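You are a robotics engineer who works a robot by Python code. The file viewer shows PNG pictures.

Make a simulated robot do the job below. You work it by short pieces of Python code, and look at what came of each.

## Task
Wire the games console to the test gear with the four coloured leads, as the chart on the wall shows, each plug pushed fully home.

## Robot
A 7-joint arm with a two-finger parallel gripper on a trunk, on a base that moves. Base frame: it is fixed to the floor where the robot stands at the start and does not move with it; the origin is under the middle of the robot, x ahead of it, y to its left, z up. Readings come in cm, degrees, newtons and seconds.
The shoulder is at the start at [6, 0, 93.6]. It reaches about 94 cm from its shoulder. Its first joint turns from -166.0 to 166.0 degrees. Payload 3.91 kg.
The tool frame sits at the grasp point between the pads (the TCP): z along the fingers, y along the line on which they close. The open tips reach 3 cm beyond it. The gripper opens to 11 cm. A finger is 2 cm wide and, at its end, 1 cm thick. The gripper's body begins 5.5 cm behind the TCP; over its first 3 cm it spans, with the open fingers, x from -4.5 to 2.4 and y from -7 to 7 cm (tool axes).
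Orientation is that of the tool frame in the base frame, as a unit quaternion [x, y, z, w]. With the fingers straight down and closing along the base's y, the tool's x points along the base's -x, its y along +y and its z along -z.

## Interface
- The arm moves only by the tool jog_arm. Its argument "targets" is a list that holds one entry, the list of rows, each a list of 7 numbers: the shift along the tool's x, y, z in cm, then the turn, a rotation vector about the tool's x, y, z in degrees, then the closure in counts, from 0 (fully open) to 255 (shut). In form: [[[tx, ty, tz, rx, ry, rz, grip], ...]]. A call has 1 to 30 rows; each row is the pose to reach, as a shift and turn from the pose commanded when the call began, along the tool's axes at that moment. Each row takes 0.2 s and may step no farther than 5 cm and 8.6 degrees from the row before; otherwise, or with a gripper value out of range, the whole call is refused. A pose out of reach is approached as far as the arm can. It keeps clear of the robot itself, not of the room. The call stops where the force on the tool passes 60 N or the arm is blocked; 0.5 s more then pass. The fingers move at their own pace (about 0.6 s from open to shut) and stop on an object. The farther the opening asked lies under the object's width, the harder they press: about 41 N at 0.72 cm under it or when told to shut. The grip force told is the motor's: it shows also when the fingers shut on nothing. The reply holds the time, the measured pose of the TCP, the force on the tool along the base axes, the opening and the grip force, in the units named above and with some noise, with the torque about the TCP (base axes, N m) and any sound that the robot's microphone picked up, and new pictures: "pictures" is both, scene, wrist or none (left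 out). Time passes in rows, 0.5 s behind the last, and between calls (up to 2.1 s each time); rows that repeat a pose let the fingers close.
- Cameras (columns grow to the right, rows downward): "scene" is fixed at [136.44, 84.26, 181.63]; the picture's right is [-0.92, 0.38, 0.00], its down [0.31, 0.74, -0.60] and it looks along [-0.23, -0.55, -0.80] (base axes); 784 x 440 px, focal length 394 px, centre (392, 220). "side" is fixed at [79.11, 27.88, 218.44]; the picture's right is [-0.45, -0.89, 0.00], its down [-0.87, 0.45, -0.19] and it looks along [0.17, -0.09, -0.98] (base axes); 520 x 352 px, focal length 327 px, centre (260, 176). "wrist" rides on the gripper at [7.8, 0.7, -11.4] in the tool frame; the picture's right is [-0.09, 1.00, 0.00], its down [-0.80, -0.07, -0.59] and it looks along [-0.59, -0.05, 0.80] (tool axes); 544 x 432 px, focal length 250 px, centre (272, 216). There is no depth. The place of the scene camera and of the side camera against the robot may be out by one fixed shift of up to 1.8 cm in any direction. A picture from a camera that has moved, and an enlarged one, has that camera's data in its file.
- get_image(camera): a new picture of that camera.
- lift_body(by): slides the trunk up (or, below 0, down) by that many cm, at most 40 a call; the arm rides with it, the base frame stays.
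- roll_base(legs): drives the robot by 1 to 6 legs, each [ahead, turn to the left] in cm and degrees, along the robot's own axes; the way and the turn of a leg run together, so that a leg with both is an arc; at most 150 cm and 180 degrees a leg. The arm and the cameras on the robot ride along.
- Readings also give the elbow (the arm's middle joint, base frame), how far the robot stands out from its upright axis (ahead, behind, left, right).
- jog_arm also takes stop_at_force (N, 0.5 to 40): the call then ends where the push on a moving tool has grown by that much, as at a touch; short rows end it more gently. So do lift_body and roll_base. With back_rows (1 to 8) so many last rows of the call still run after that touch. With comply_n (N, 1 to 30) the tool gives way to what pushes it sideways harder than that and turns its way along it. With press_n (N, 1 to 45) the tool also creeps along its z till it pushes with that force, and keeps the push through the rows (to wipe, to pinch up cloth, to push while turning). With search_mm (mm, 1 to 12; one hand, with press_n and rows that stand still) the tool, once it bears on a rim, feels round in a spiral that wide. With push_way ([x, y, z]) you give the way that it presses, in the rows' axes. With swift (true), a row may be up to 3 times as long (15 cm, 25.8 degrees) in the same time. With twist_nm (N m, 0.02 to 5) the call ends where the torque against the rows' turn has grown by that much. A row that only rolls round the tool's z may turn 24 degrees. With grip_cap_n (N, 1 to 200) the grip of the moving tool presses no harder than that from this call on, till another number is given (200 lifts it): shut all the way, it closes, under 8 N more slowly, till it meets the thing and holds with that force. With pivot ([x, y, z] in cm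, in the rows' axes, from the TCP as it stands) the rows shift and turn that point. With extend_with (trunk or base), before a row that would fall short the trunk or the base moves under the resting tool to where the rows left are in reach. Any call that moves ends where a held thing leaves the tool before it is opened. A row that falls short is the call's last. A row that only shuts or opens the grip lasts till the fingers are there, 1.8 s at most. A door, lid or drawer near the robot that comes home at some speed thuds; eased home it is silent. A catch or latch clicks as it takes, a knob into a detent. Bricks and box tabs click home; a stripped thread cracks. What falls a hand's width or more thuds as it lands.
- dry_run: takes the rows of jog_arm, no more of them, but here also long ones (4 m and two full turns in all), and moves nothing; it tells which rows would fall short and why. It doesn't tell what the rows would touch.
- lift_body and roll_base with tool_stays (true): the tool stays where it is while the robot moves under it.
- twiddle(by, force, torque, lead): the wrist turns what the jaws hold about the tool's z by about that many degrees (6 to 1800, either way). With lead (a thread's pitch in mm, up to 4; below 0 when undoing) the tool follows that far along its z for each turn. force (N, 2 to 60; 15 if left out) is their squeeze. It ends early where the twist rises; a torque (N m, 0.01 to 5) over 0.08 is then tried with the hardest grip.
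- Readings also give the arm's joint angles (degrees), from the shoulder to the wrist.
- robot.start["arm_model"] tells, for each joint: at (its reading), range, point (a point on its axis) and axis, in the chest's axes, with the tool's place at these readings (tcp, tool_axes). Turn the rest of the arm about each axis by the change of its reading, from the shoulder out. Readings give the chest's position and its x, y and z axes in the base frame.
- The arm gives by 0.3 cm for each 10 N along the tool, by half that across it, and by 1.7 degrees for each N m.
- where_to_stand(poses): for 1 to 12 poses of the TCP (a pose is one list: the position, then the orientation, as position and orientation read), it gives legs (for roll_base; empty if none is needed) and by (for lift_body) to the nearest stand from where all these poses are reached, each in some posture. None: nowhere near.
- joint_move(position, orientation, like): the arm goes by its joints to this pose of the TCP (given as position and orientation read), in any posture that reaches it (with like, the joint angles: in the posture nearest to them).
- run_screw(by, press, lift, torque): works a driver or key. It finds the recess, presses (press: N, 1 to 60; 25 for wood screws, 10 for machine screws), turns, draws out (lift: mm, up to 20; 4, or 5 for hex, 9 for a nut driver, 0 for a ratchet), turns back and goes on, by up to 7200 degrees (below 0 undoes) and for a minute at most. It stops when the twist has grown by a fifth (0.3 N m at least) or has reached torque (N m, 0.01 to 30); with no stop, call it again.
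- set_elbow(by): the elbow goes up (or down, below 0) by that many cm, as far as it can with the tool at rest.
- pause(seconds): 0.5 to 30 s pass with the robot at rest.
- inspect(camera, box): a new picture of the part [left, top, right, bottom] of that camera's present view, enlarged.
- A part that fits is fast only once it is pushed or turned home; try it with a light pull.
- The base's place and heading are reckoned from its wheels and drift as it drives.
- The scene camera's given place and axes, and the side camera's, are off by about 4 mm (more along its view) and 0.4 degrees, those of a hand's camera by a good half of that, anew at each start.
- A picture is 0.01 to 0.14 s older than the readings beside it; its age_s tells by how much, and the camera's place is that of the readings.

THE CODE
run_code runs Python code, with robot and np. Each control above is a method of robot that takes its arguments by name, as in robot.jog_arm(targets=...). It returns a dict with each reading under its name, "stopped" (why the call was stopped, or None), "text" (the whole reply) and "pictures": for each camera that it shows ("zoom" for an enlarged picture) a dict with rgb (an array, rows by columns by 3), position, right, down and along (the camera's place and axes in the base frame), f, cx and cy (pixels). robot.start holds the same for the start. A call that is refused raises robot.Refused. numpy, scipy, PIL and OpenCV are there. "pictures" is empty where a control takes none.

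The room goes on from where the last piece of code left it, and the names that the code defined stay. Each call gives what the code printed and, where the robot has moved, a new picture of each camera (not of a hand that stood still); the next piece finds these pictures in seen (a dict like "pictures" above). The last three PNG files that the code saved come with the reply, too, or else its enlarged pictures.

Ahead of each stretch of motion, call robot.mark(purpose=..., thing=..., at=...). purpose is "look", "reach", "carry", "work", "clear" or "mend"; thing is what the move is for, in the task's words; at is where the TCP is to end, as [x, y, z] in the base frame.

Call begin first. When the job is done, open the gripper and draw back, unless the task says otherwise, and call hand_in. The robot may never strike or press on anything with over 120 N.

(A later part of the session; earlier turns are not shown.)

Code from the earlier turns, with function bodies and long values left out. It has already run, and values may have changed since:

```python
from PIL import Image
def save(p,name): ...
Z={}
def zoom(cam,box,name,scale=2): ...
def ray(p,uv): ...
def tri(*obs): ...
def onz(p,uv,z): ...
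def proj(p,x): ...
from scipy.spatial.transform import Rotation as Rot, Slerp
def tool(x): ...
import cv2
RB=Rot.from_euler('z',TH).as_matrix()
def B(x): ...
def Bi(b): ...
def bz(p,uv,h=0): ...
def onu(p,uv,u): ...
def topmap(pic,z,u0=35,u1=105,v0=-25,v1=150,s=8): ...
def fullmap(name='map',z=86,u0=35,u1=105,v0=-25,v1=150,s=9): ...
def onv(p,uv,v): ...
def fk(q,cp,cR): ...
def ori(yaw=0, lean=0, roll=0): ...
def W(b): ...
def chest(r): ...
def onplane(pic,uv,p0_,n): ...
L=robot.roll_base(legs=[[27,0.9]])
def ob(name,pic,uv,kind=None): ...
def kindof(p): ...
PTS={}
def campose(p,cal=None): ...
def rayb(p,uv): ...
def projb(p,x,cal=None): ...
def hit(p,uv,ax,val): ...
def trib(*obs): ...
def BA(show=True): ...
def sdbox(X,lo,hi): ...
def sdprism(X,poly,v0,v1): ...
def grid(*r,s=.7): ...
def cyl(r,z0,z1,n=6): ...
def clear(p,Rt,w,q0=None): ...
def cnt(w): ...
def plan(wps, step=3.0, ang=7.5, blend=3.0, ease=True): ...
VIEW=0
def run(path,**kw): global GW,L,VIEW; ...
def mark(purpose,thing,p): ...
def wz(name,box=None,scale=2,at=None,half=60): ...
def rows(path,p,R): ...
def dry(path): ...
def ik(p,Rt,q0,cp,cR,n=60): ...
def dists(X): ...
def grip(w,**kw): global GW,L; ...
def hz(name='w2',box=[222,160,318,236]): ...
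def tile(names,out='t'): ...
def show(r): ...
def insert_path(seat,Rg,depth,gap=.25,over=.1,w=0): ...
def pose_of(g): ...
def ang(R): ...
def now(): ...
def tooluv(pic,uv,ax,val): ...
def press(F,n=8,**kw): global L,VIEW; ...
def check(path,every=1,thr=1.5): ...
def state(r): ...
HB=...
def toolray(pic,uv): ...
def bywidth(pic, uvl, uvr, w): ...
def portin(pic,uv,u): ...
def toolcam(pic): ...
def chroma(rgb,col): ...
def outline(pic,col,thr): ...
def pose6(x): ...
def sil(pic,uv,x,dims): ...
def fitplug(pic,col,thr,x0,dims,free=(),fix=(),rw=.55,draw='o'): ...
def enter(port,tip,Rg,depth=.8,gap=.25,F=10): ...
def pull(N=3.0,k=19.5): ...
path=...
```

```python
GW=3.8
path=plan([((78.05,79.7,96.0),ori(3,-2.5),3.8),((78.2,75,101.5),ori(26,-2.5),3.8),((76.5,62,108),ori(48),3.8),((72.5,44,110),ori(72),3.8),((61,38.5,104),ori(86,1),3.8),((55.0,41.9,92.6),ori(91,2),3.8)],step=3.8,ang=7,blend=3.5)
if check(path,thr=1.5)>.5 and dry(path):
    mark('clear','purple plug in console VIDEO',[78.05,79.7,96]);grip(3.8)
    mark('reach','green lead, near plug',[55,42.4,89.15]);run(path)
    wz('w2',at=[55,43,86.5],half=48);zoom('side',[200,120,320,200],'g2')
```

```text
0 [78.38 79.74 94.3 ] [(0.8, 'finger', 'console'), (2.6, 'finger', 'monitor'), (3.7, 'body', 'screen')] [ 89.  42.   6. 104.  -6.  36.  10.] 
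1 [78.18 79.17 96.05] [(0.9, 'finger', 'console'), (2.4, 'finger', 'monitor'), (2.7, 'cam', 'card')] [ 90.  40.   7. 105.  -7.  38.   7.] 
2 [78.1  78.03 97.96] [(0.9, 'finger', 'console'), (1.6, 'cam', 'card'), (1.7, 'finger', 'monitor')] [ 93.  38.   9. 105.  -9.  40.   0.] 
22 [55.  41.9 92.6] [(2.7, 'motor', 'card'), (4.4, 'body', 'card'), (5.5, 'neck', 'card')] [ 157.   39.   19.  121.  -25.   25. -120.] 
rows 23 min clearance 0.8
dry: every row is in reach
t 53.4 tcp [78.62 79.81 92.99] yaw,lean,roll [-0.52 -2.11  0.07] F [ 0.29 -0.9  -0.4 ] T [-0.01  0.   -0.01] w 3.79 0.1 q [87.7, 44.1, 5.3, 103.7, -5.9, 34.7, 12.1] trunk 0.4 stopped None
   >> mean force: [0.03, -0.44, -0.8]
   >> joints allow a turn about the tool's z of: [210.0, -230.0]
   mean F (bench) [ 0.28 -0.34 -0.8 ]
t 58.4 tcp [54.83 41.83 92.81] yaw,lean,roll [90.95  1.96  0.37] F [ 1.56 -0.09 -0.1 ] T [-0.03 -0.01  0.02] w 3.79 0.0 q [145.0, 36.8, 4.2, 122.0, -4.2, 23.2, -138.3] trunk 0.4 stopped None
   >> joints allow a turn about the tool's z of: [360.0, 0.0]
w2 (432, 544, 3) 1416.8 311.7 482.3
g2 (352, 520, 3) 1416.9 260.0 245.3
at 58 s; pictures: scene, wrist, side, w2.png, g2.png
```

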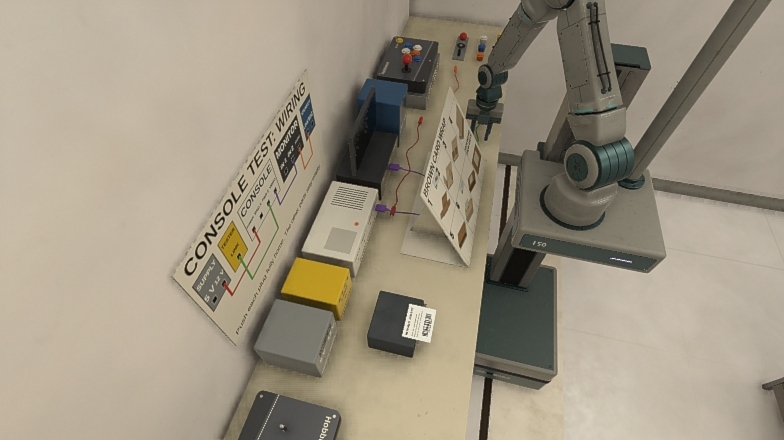

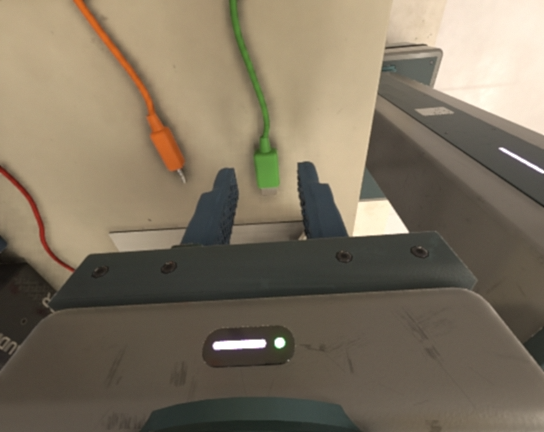

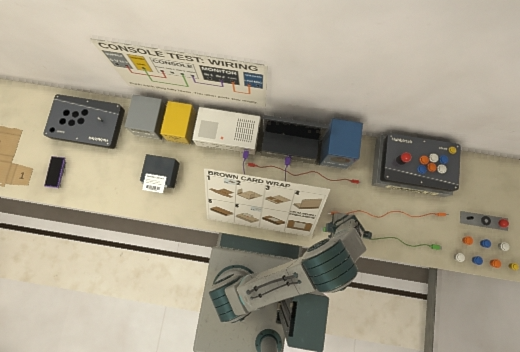

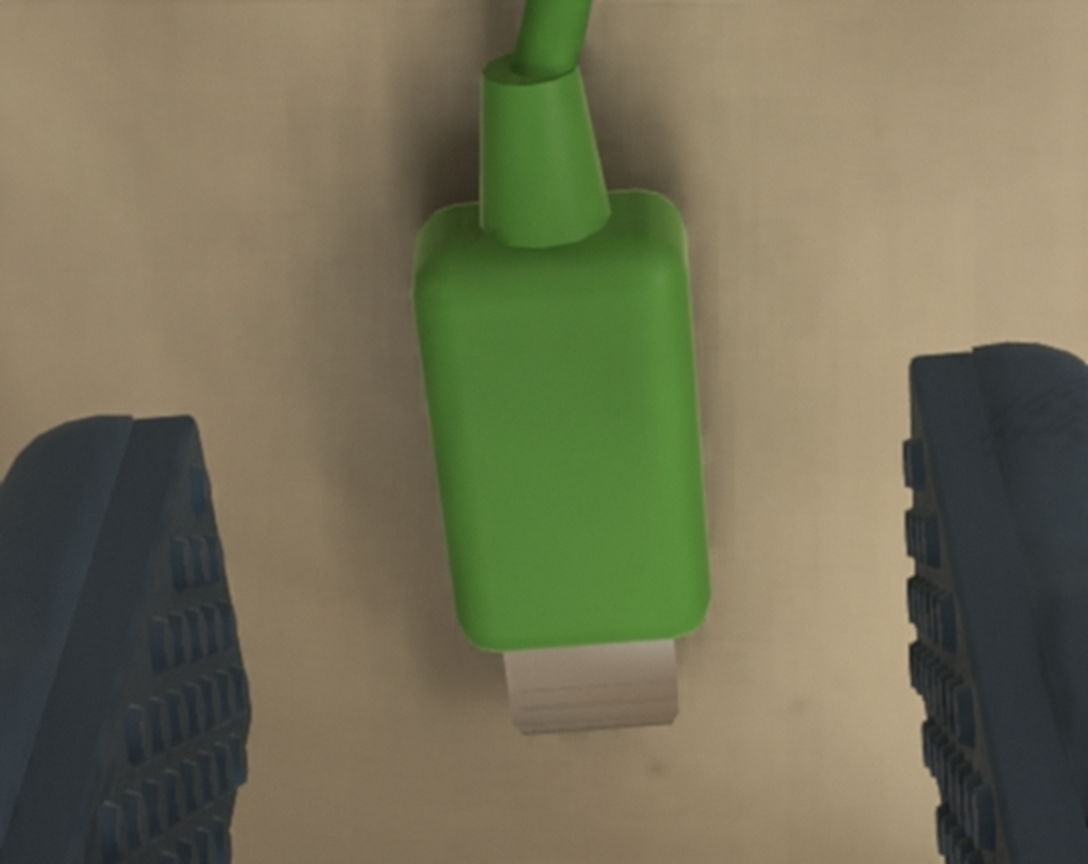

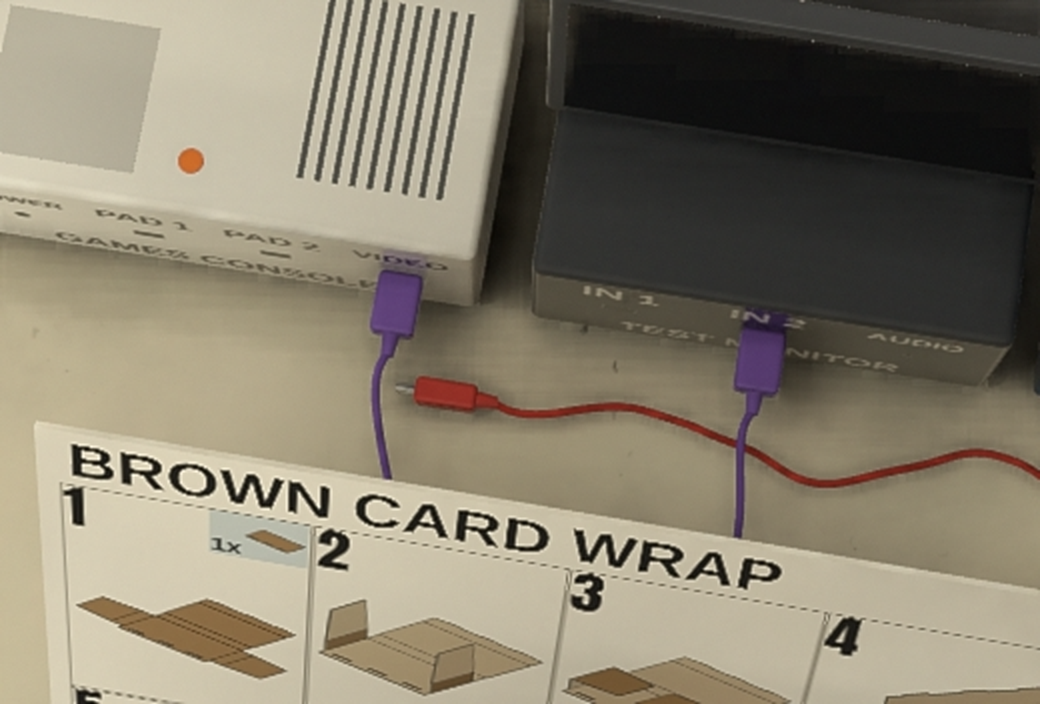

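```python
def hitS(pic,uv,ax,val):
    p,R=state(L);o,d=toolray(pic,uv);o=p+R@o;d=R@d;return o+d*(val-o[ax])/d[ax]
Z['grA_above']=Z['w2'];S_above=state(L)
a=hitS('w2',(551,275),2,86.8);b=hitS('w2',(584,605),2,86.8);t=hitS('w2',(598,728),2,86.6)
d=(t-a);d[2]=0;d/=np.linalg.norm(d);yaw=np.degrees(np.arctan2(d[1],d[0]));print(a,b,t,yaw)
Rg=ori(yaw,2);g=t-2.7*d;g[2]=86.15;g=g-Rg@[0,0,3];print(g)
path=plan([(g,Rg,3.8)],step=1.0,blend=1);check(path)
run(path,stop_at_force=6)
wz('grA_open',HB)
if not L['stopped']: grip(0)
wz('grA_grip',HB)
```

```text
[54.92 41.61 86.8 ] [54.91 44.09 86.8 ] [54.9  45.25 86.6 ] 90.2807796268854
[54.92 42.45 89.15]
5 [54.92 42.45 89.15] [(1.9, 'motor', 'card'), (3.9, 'body', 'card'), (4.1, 'neck', 'card')] [ 145.   42.    4.  122.   -4.   18. -138.] 
rows 6 min clearance 1.9
t 60.5 tcp [54.77 42.4  89.05] yaw,lean,roll [90.45  1.95  0.32] F [0.16 0.12 0.5 ] T [ 0.01 -0.03 -0.01] w 3.78 0.0 q [140.5, 41.8, -0.6, 122.1, 4.1, 17.9, -145.0] trunk 0.4 stopped None
   >> joints allow a turn about the tool's z of: [360.0, 0.0]
grA_open (432, 544, 3) 1333.5 266.7 298.7
t 61.0 tcp [54.78 42.42 89.07] yaw,lean,roll [90.44  1.95  0.28] F [ 0.16 -0.38 -0.2 ] T [-0.03  0.   -0.01] w 1.68 40.6 q [140.6, 41.7, -0.5, 122.2, 4.1, 17.9, -145.0] trunk 0.4 stopped None
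   >> mean force: [-0.2, -0.03, -0.02]
   >> joints allow a turn about the tool's z of: [360.0, 0.0]
   mean F (bench) [-0.14 -0.14 -0.02]
grA_grip (432, 544, 3) 1333.5 266.7 298.7
at 61 s; pictures: scene, wrist, side, grA_open.png, grA_grip.png
```

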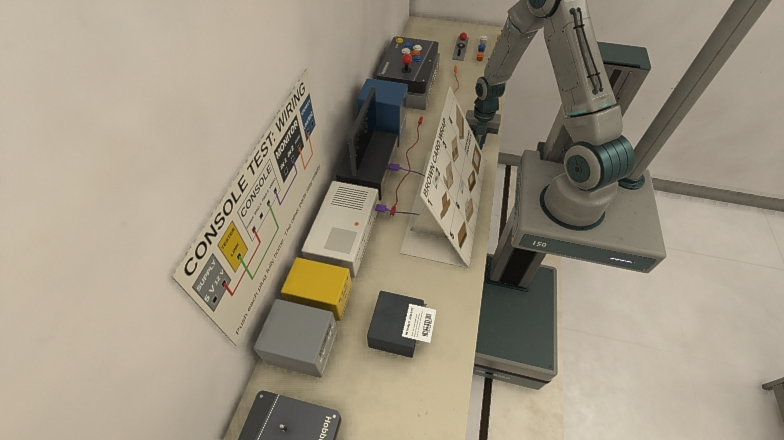

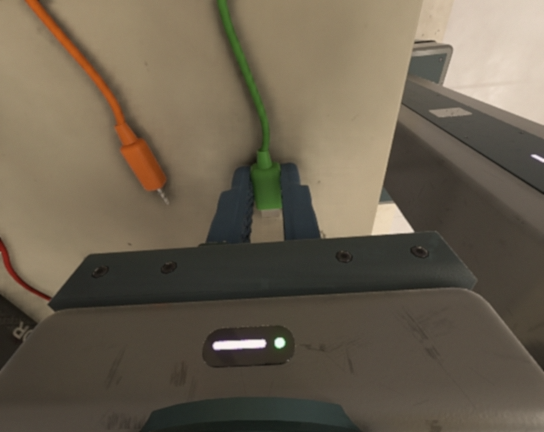

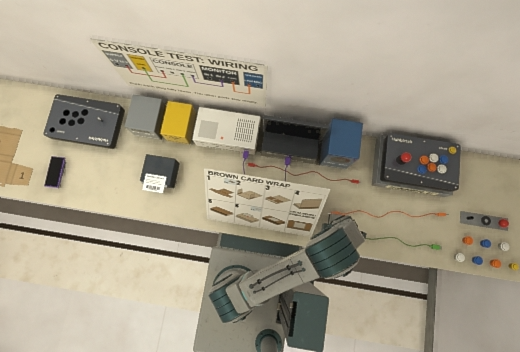

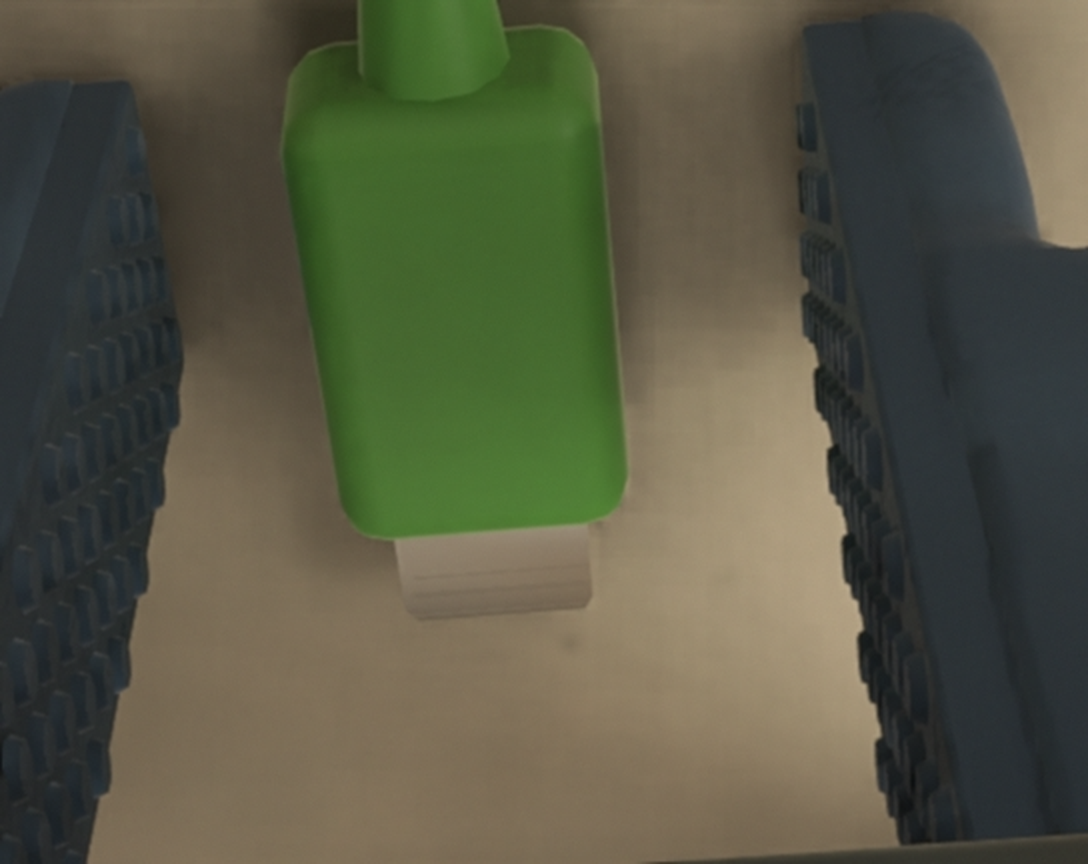

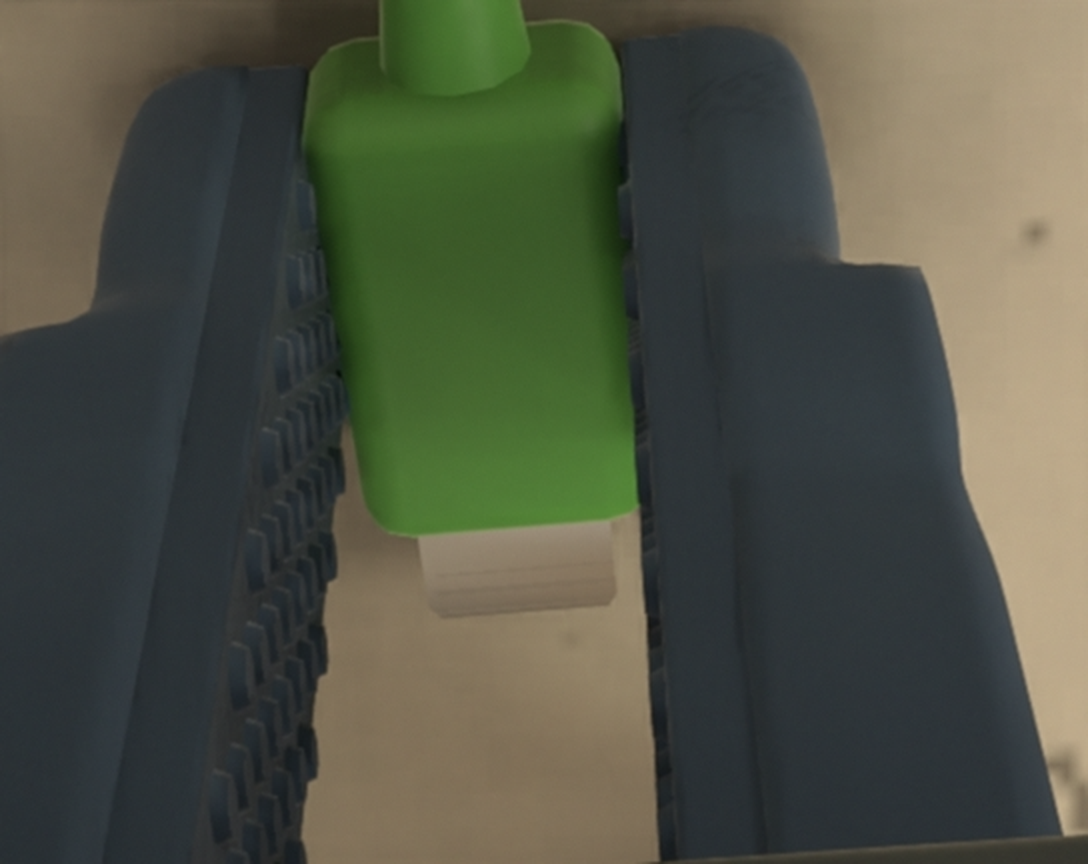

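```python
x,dG=fitplug('grA_open','green',.25,[-.35,-.1,2.6,0,2,0],[3,1.75,1.05,.3],free=(0,1,3),fix=(2,3,4),draw=None)
x,_=fitplug('grA_grip','green',.25,x,dG,draw=None)
def plan(wps,step=3.0,ang=7.5,blend=3.0,ease=2.8,start=None):
    p,R=start or state(L);Pp=[p];Rr=[R];Ww=[GW]
    for a in wps: Pp.append(np.array(a[0],float));Rr.append(a[1]);Ww.append(a[2] if len(a)>2 else Ww[-1])
    Pp=np.array(Pp);Q=Rot.from_matrix(np.array(Rr))
    seg=[max(np.linalg.norm(Pp[i+1]-Pp[i])/step,np.degrees((Q[i].inv()*Q[i+1]).magnitude())/ang,1e-3) for i in range(len(wps))]
    T=np.r_[0,np.cumsum(seg)];sl=Slerp(T,Q);n=1
    while True:
        vel=np.minimum(1,np.minimum(np.arange(n)+1,n-np.arange(n))/ease)
        if vel.sum()>=T[-1]: break
        n+=1
    ts=np.minimum(np.cumsum(vel)/vel.sum()*T[-1],T[-1]);out=[]
    for t in ts:
        h=min(blend/step,t,T[-1]-t);tt=np.clip(np.linspace(t-h,t+h,15),0,T[-1])
        out.append((np.array([np.interp(tt,T,Pp[:,k]).mean() for k in range(3)]),sl(tt).mean().as_matrix(),float(np.interp(t,T,Ww))))
    return out
path=plan([((54.8,40.5,105),ori(90,2)),((55,46,128),ori(90,2)),((55,54,143),ori(90,2)),((55,86,143),ori(80,2))],step=4,ang=7,blend=9,ease=5)
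if check(path)>1.5 and dry(path):
    mark('carry','green lead to console PAD 2',[55,86,143]);run(path)
    zoom('scene',[380,0,600,300],'g1');zoom('side',[150,130,330,260],'g2')
```

```text
grA_open centre [-0.34 -0.15  2.6 ] rot xyz [0.   2.   0.03] dims [3.04 1.77 1.05 0.27] n 213 rms 0.008
grA_grip centre [-0.43 -0.05  2.8 ] rot xyz [ 0.49 -1.25  0.49] dims [3.04 1.77 1.05 0.27] n 217 rms 0.018
26 [ 55.  86. 143.] [(29.1, 'finger', 'card'), (33.9, 'body', 'wall'), (33.9, 'finger', 'rib')] [125. -20.  38.  94.  15. 101. -75.] 
rows 27 min clearance 2.0
dry: every row is in reach
t 66.8 tcp [ 54.9   86.   143.18] yaw,lean,roll [80.23  2.15 -0.07] F [-0.14  0.52 -0.9 ] T [0.01 0.02 0.  ] w 1.68 40.9 q [124.2, -20.0, 38.2, 94.1, 14.4, 101.0, -74.7] trunk 0.4 stopped None
   >> joints allow a turn about the tool's z of: [270.0, -110.0]
g1 (440, 784, 3) 578.3 248.3 322.7
g2 (352, 520, 3) 885.3 314.2 124.6
at 69 s; pictures: scene, wrist, side, g1.png, g2.png
```

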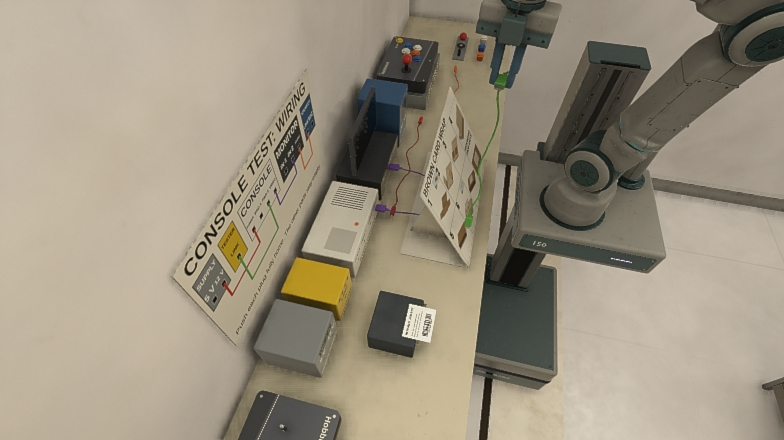

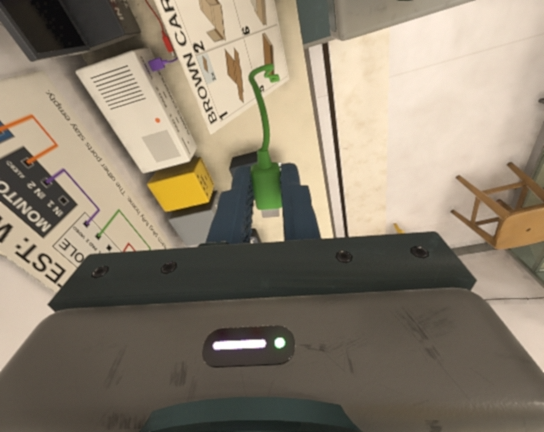

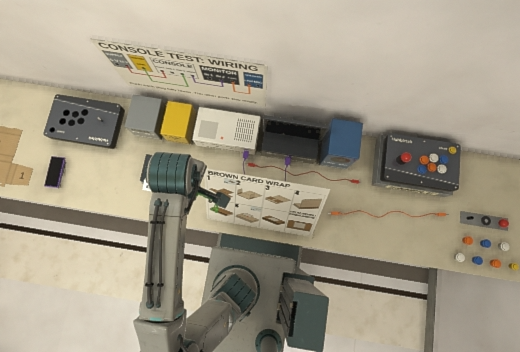

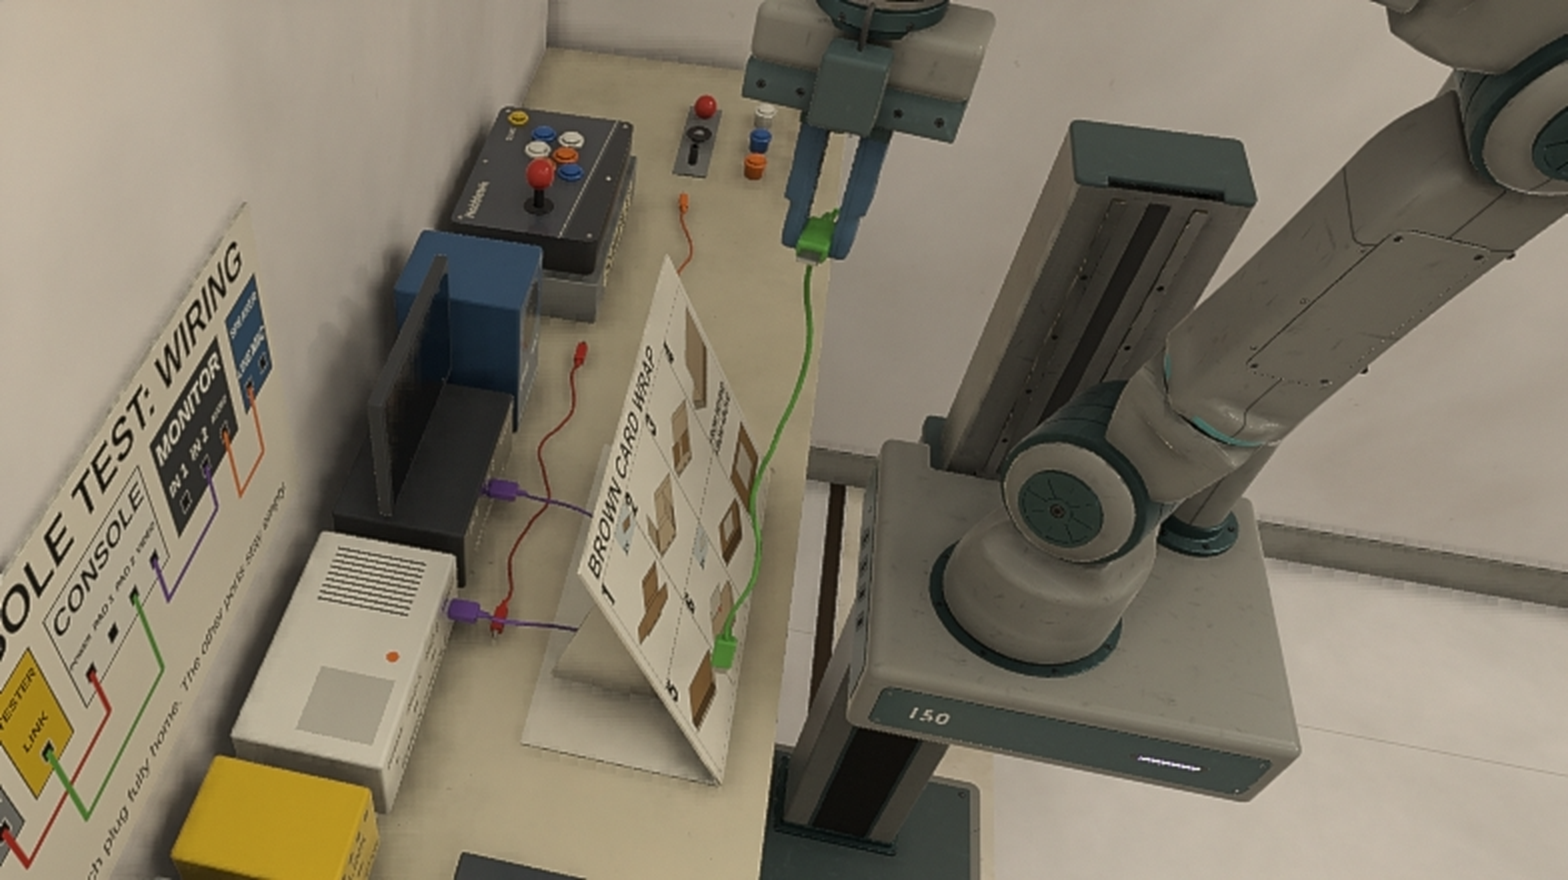

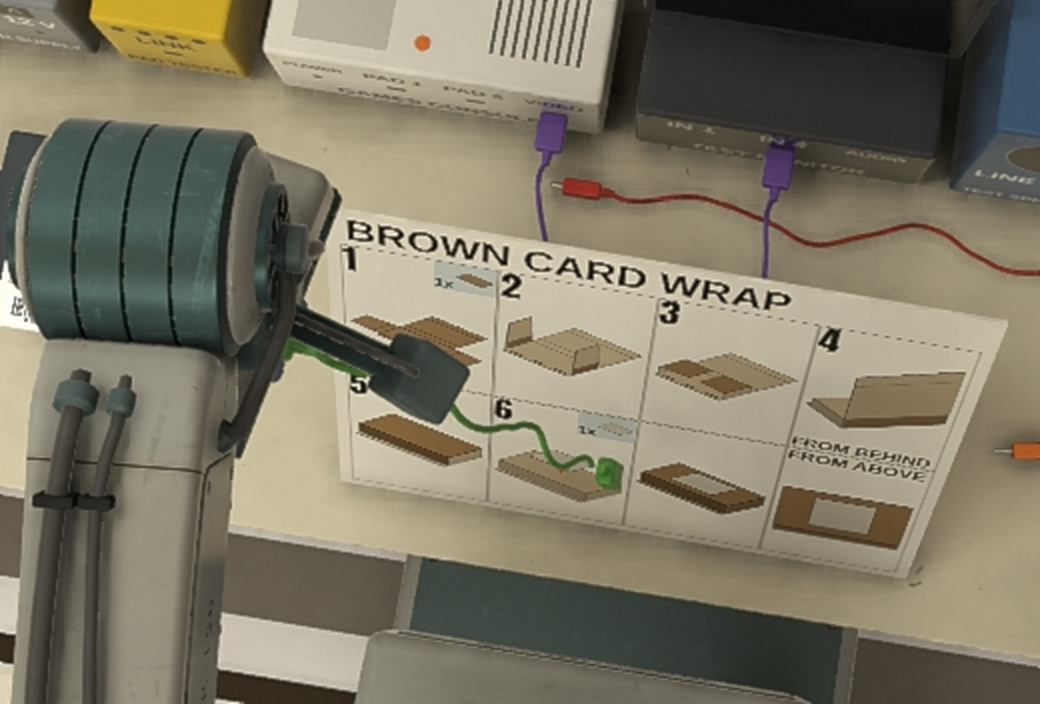

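```python
def tail_scene(col='green',thr=.25,box=[420,150,520,290]):
    r=robot.inspect(camera='scene',box=box);g=r['pictures']['zoom']
    m=(chroma(g['rgb'],col)>thr).astype('u1');dt=cv2.distanceTransform(m,cv2.DIST_L2,3);ys,xs=np.nonzero(dt>.75*dt.max())
    return r,g,(xs.mean()+.5,ys.mean()+.5)
for i in range(24):
    r,g,uv=tail_scene();print(r.get('taken'),round(g['age_s'],2),hit(g,uv,2,100))
```

```text
None 0.07 [ 54.61  84.66 100.  ]
None 0.05 [ 53.41  77.52 100.  ]
None 0.04 [ 53.45  72.42 100.  ]
None 0.09 [ 54.61  84.17 100.  ]
None 0.1 [ 53.78  80.06 100.  ]
None 0.1 [ 53.18  72.32 100.  ]
None 0.1 [ 54.58  84.01 100.  ]
None 0.06 [ 53.72  78.31 100.  ]
None 0.08 [ 53.13  72.67 100.  ]
None 0.08 [ 54.3   82.41 100.  ]
None 0.09 [ 54.26  81.82 100.  ]
None 0.07 [ 53.16  72.55 100.  ]
None 0.06 [ 54.05  81.61 100.  ]
None 0.05 [ 54.35  82.23 100.  ]
None 0.1 [ 53.53  74.38 100.  ]
None 0.1 [ 53.56  78.03 100.  ]
None 0.09 [ 54.41  83.56 100.  ]
None 0.08 [ 53.89  76.53 100.  ]
None 0.1 [ 53.29  75.97 100.  ]
None 0.07 [ 54.35  83.36 100.  ]
None 0.07 [ 53.94  76.34 100.  ]
None 0.04 [ 53.29  76.52 100.  ]
None 0.1 [ 54.08  82.6  100.  ]
None 0.06 [ 54.12  77.39 100.  ]
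at 83 s; pictures: 214_zoom.png, 215_zoom.png, 216_zoom.png
```

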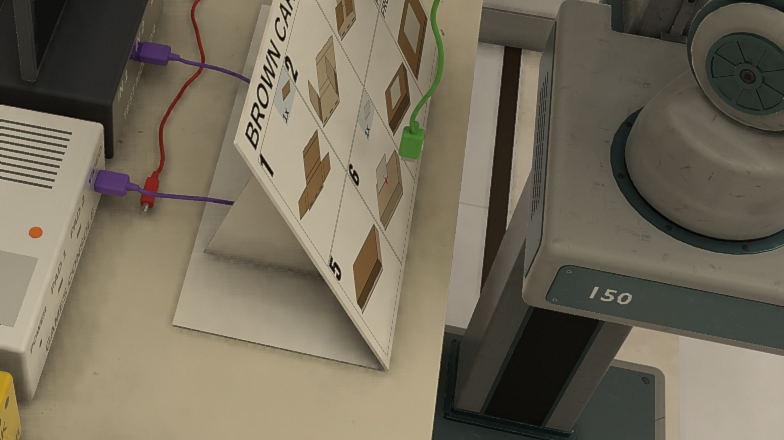

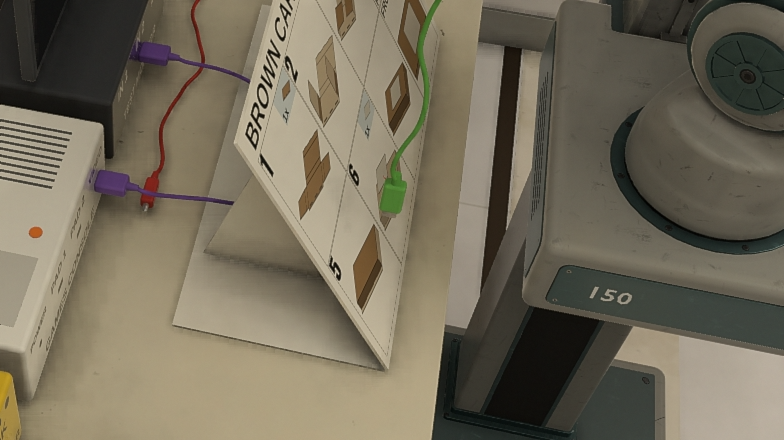

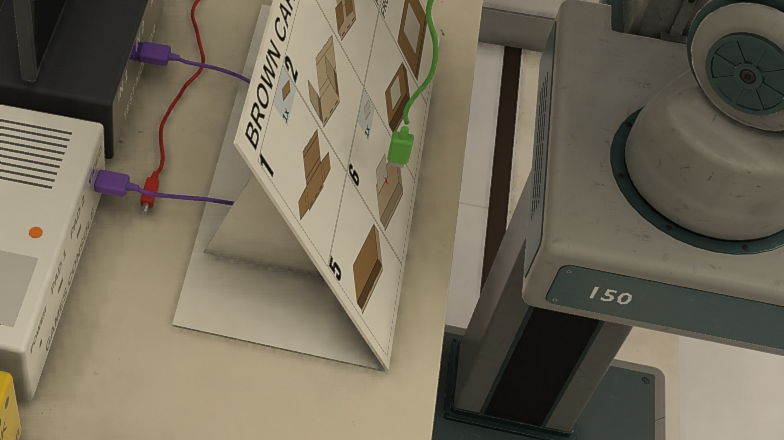

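```python
mark('carry','green lead to console PAD 2',[55,106,143])
L=robot.roll_base(legs=[[20,0]],stop_at_force=10);VIEW+=1;show(L);print(L['robot x, y, heading'],chest(L)[0])
wz('w2',[20,0,320,238])
for n in ('LINK','12V','5V','POWER','sq1','sq4','dot'): print(n,projb('w2',PTS[n]))
for i in range(6):
    r,g,uv=tail_scene(box=[400,200,520,380]);print(hit(g,uv,2,100))
```

```text
t 87.1 tcp [ 54.86  90.13 143.12] yaw,lean,roll [80.22  2.06 -0.17] F [ 0.17  0.62 -0.2 ] T [0.02 0.05 0.  ] w 1.67 40.6 q [124.2, -20.0, 38.1, 94.1, 14.5, 101.1, -74.8] trunk 0.5 stopped stopped in leg 1: the robot was blocked (the scanner: something stands in the base's way); the commanded pose is now the measured one
   >> stops so far: 1
   >> stopped in leg 1: the robot was blocked (the scanner: something stands in the base's way); the commanded pose is now the measured one
[65.9, 40.67, 54.1] [ 28.61  72.04 116.12]
w2 (432, 544, 3) 453.4 457.0 391.7
LINK [653.05 598.29]
12V [705.71 704.12]
5V [731.36 756.08]
POWER [585.52 460.07]
sq1 [556.65 509.56]
sq4 [465.47 535.34]
dot [465.23 369.1 ]
[ 54.09  86.76 100.  ]
[ 54.23  83.42 100.  ]
[ 53.36  79.02 100.  ]
[ 53.61  84.69 100.  ]
[ 54.46  85.83 100.  ]
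[ 53.42  79.12 100.  ]
at 92 s; pictures: scene, wrist, side, w2.png
```

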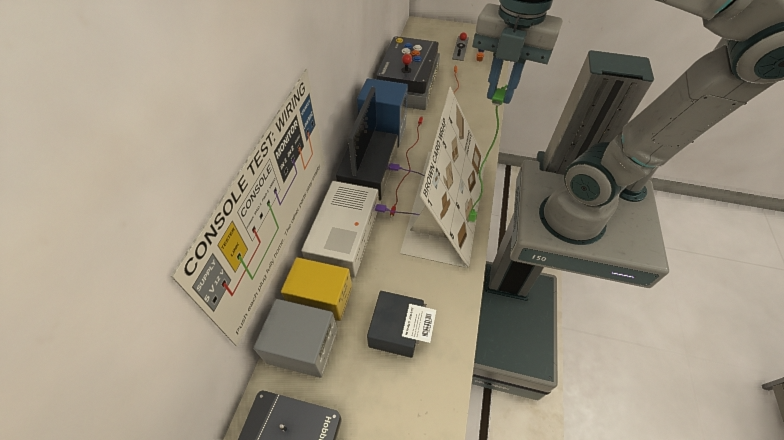

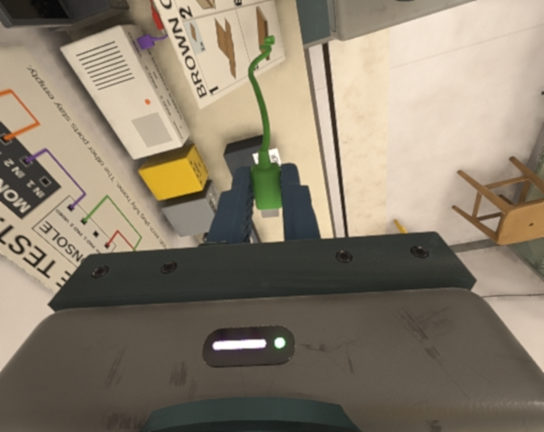

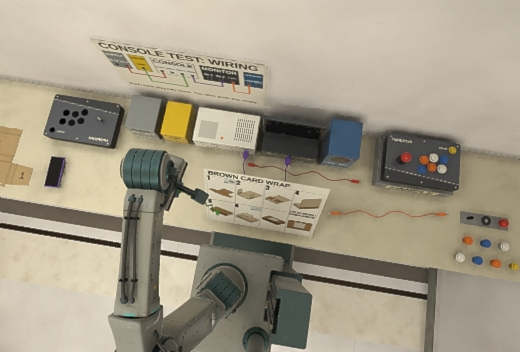

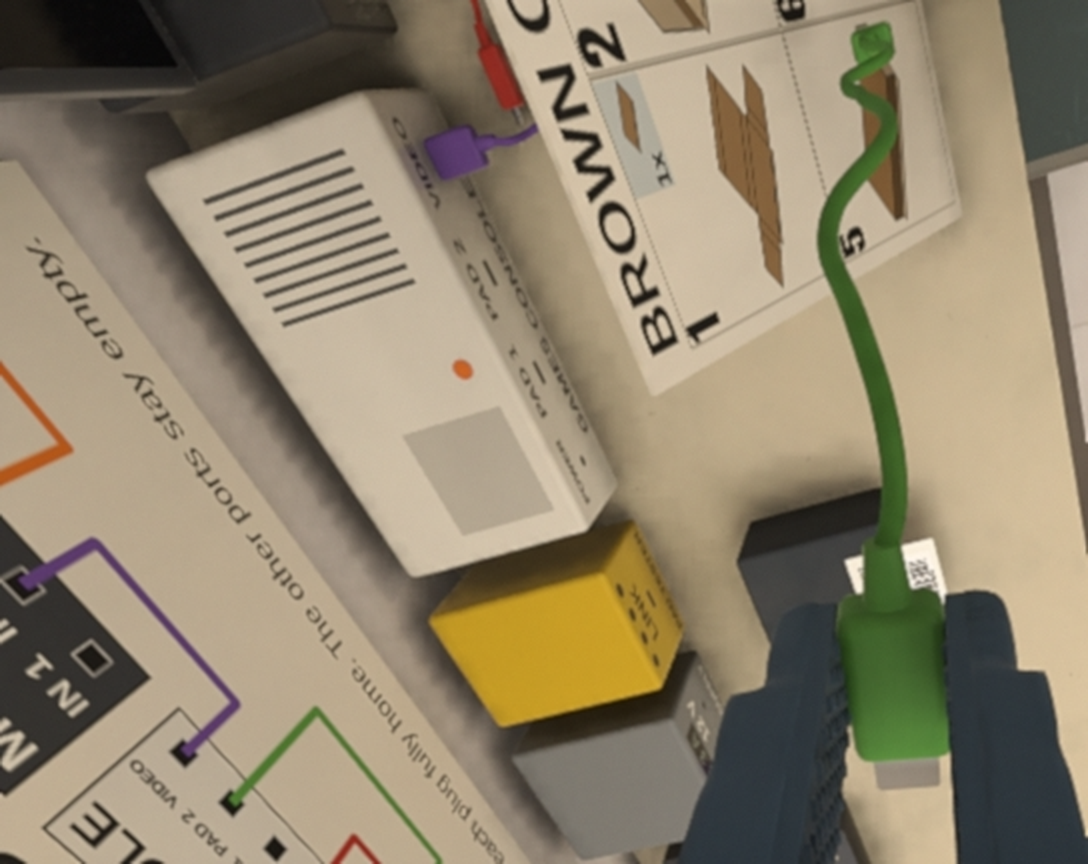

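```python
zoom('scene',[440,260,680,440],'g1');zoom('side',[20,190,260,352],'g2');wz('w2',[280,0,544,240])
for n in ('g1','g2','w2'):
    im=np.array(Image.open(n+'.png'))
    for v in (97,107,117):
        a=projb(n,[9,v,0]);b=projb(n,[49,v,0]);cv2.line(im,tuple(a.astype(int).tolist()),tuple(b.astype(int).tolist()),(255,0,0),1)
    Image.fromarray(im).save(n+'.png')
print(L['text'])
```

```text
g1 (440, 784, 3) 963.8 -18.7 -97.8
g2 (352, 520, 3) 708.4 520.0 -29.3
w2 (432, 544, 3) 450.1 54.4 388.8
time_s: 87.1
position: [97.6, 40.01, 143.1]
orientation: [-0.373, 0.928, 0.005, 0.017]
wrist_force: [0.5, 0.4, -0.2]
torque: [0.05, 0.03, 0.0]
gripper_width: 1.67
grip_force: 40.6
joint angles: [124.2, -20.0, 38.1, 94.1, 14.5, 101.1, -74.8]
elbow: [68.2, 56.1, 152.52]
trunk travel left (down, up): [-60.5, 0.5]
robot x, y, heading: [65.9, 40.67, 54.1]
stands out: [25.1, 25.1, 25.8, 32.0]
chest position: [65.73, 41.09, 116.12]
chest axes: [[0.5888, 0.8083, 0.0], [-0.8083, 0.5888, -0.0019], [-0.0016, 0.0011, 1.0]]
stops so far: 1
stopped in leg 1: the robot was blocked (the scanner: something stands in the base's way); the commanded pose is now the measured one
at 97 s; pictures: g1.png, g2.png, w2.png
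```

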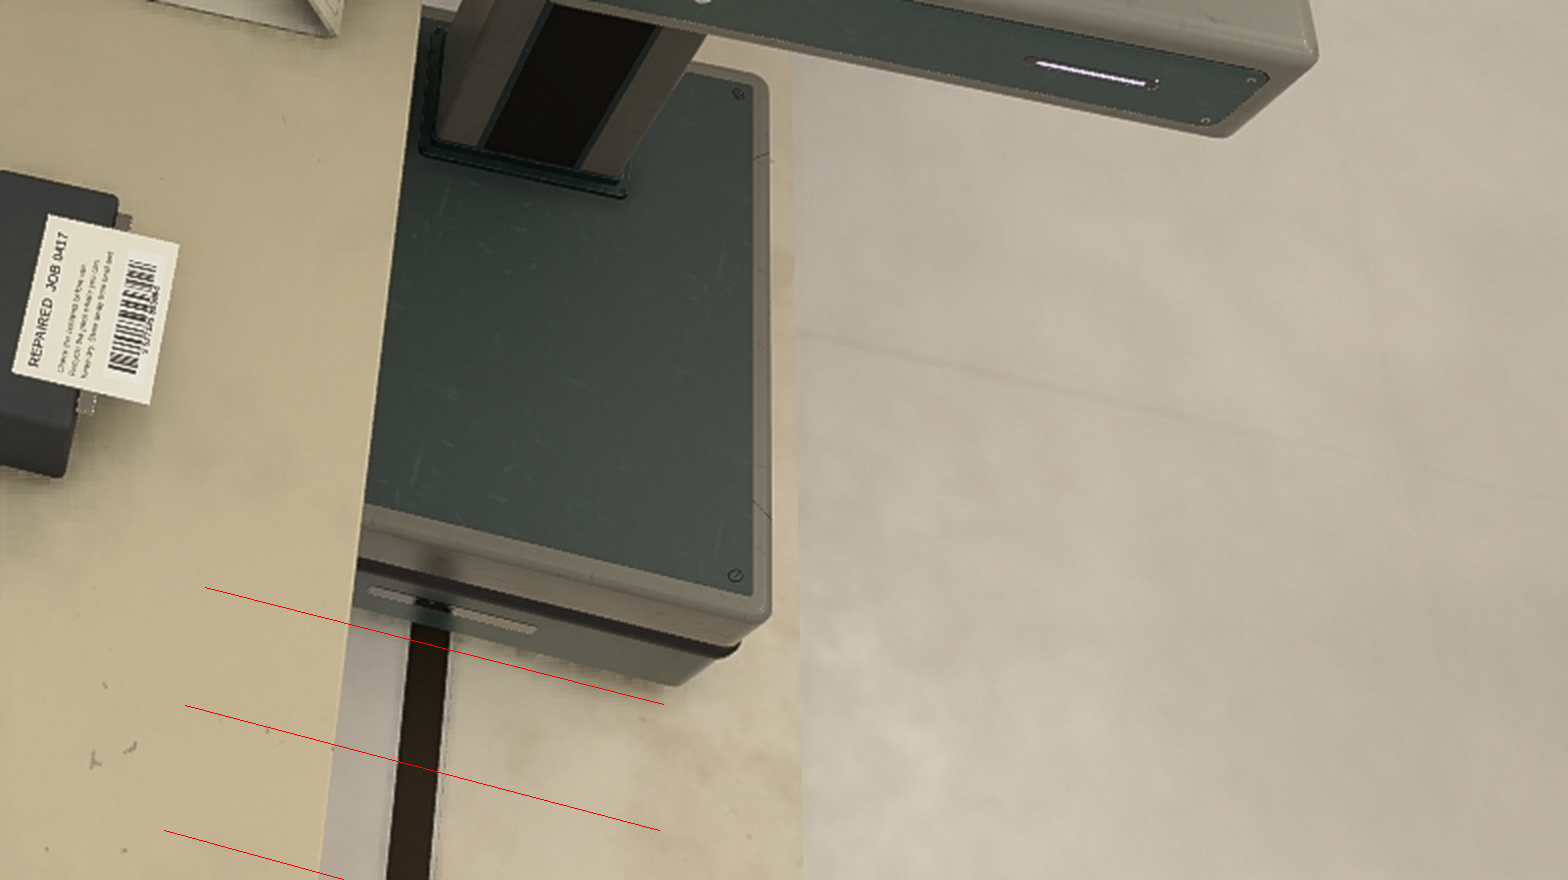

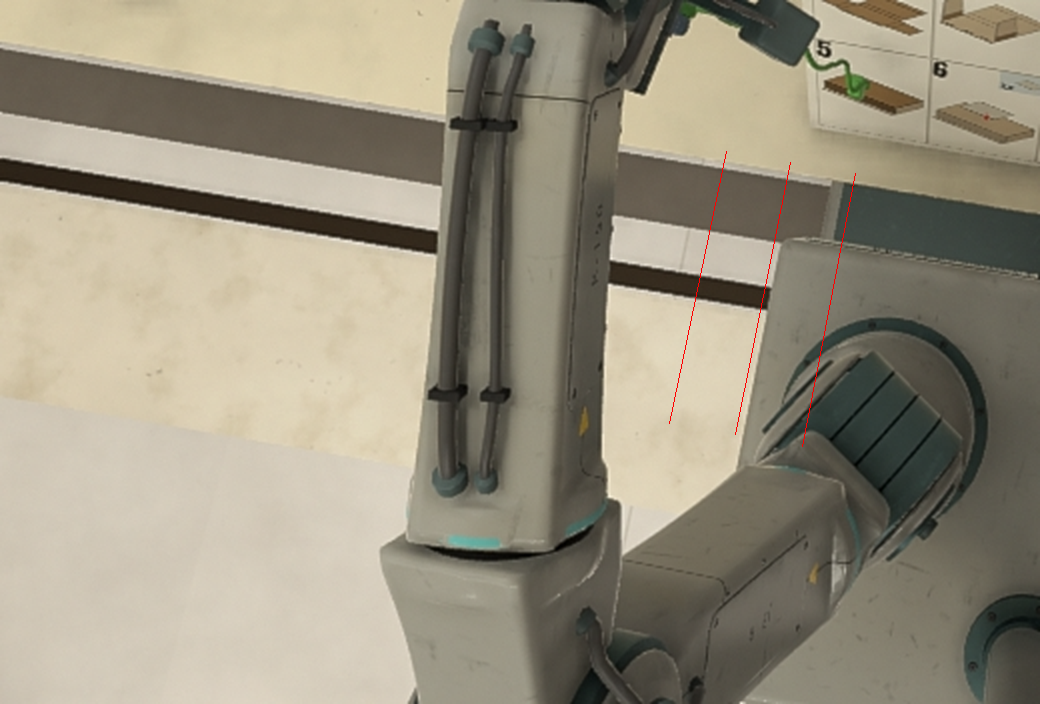

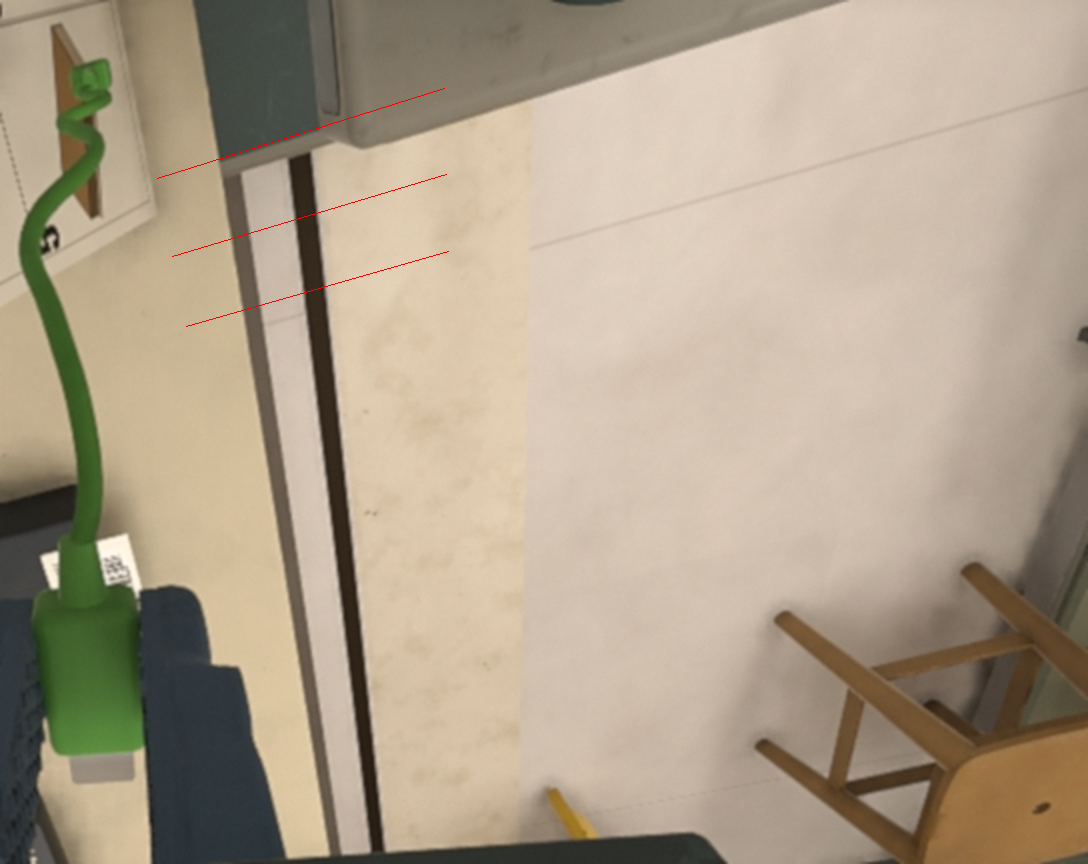

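```python
def shape(path,n=6):
    p,R=state(L);ext=[(p,R,GW)]*(n-1)+list(path)+[path[-1]]*(n-1)
    return [(np.mean([e[0] for e in ext[i:i+n]],0),Rot.from_matrix([e[1] for e in ext[i:i+n]]).mean().as_matrix(),ext[i+n-1][2]) for i in range(len(ext)-n+1)]
path=shape(plan([((59,110,143),ori(28,2,3)),((66,124,139),ori(-25,2,9)),((70,125,132.5),ori(-45,2,10))],step=3.5,ang=7,blend=5,ease=1.5))
if check(path)>1.5 and dry(path):
    mark('carry','green lead to console PAD 2',[76.5,85.7,93.1]);run(path)
    for i in range(3):
        r,g,uv=tail_scene(box=[330,330,450,440]);print(hit(g,uv,2,89.5))
    zoom('scene',[290,290,470,440],'g1');zoom('side',[70,120,190,210],'g2')
```

```text
9 [ 58.96 108.31 142.71] [(30.9, 'body', 'wall'), (31.2, 'motor', 'wall'), (31.6, 'neck', 'wall')] [164. -22.  92.  74.  26. 102.  -8.] SHORT 1.4
10 [ 59.68 110.51 142.44] [(30.4, 'motor', 'wall'), (30.7, 'body', 'wall'), (30.9, 'neck', 'wall')] [164. -27.  90.  71.  33. 104.  -4.] SHORT 4.9
11 [ 60.47 112.57 142.09] [(29.7, 'motor', 'wall'), (30.2, 'neck', 'wall'), (30.5, 'body', 'wall')] [164. -31.  90.  69.  37. 105.   2.] SHORT 7.7
12 [ 61.31 114.51 141.66] [(28.9, 'motor', 'wall'), (29.5, 'neck', 'wall'), (30.2, 'body', 'wall')] [164. -33.  90.  67.  41. 106.   9.] SHORT 10.1
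13 [ 62.18 116.35 141.18] [(28.3, 'motor', 'wall'), (28.8, 'neck', 'wall'), (30.1, 'body', 'wall')] [164. -36.  90.  65.  44. 106.  16.] SHORT 12.3
14 [ 63.09 118.13 140.64] [(27.5, 'motor', 'wall'), (28.1, 'neck', 'wall'), (29.3, 'body', 'wall')] [164. -38.  90.  63.  47. 106.  23.] SHORT 14.3
15 [ 64.03 119.81 139.97] [(26.5, 'motor', 'wall'), (27.3, 'neck', 'wall'), (27.8, 'body', 'wall')] [164. -40.  90.  62.  49. 105.  30.] SHORT 16.2
16 [ 65.03 121.3  139.1 ] [(25.5, 'motor', 'wall'), (26.3, 'body', 'wall'), (26.5, 'neck', 'wall')] [164. -42.  90.  61.  51. 104.  37.] SHORT 17.8
17 [ 66.1  122.55 137.94] [(24.5, 'motor', 'wall'), (24.8, 'body', 'wall'), (25.7, 'neck', 'wall')] [164. -44.  90.  61.  53. 103.  44.] SHORT 19.2
18 [ 67.18 123.54 136.62] [(23.4, 'body', 'wall'), (23.6, 'motor', 'wall'), (24.8, 'neck', 'wall')] [164. -45.  90.  61.  54. 102.  50.] SHORT 20.3
19 [ 68.11 124.23 135.39] [(22.2, 'body', 'wall'), (22.8, 'motor', 'wall'), (24.1, 'neck', 'wall')] [164. -47.  90.  61.  55. 100.  54.] SHORT 21.2
20 [ 68.88 124.65 134.27] [(21.3, 'body', 'wall'), (22.2, 'motor', 'wall'), (23.4, 'neck', 'wall')] [164. -48.  90.  62.  56.  99.  58.] SHORT 21.8
21 [ 69.47 124.86 133.36] [(20.6, 'body', 'wall'), (21.7, 'motor', 'wall'), (23.0, 'finger', 'wall')] [164. -49.  90.  63.  56.  98.  60.] SHORT 22.1
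22 [ 69.85 124.96 132.75] [(20.2, 'body', 'wall'), (21.4, 'motor', 'wall'), (22.6, 'finger', 'wall')] [164. -50.  90.  63.  56.  97.  62.] SHORT 22.3
23 [ 70.  125.  132.5] [(20.0, 'body', 'wall'), (21.3, 'motor', 'wall'), (22.4, 'finger', 'wall')] [164. -50.  90.  63.  56.  97.  63.] SHORT 22.4
rows 24 min clearance 20.0
dry: every row is in reach
t 108.8 tcp [ 70.03 125.05 132.49] yaw,lean,roll [-44.92   2.12  10.11] F [-0.16  0.38 -0.4 ] T [-0.04  0.01  0.  ] w 1.68 41.0 q [45.3, 35.0, 9.8, 49.3, -9.0, 86.4, 97.5] trunk 0.5 stopped None
   >> joints allow a turn about the tool's z of: [80.0, -280.0]
   >> stops so far: 1
[ 65.67 130.39  89.5 ]
[ 66.04 129.69  89.5 ]
[ 66.04 129.67  89.5 ]
g1 (440, 784, 3) 1156.5 427.2 -205.3
g2 (352, 520, 3) 1278.8 768.4 219.0
at 110 s; pictures: scene, wrist, side, g1.png, g2.png
```

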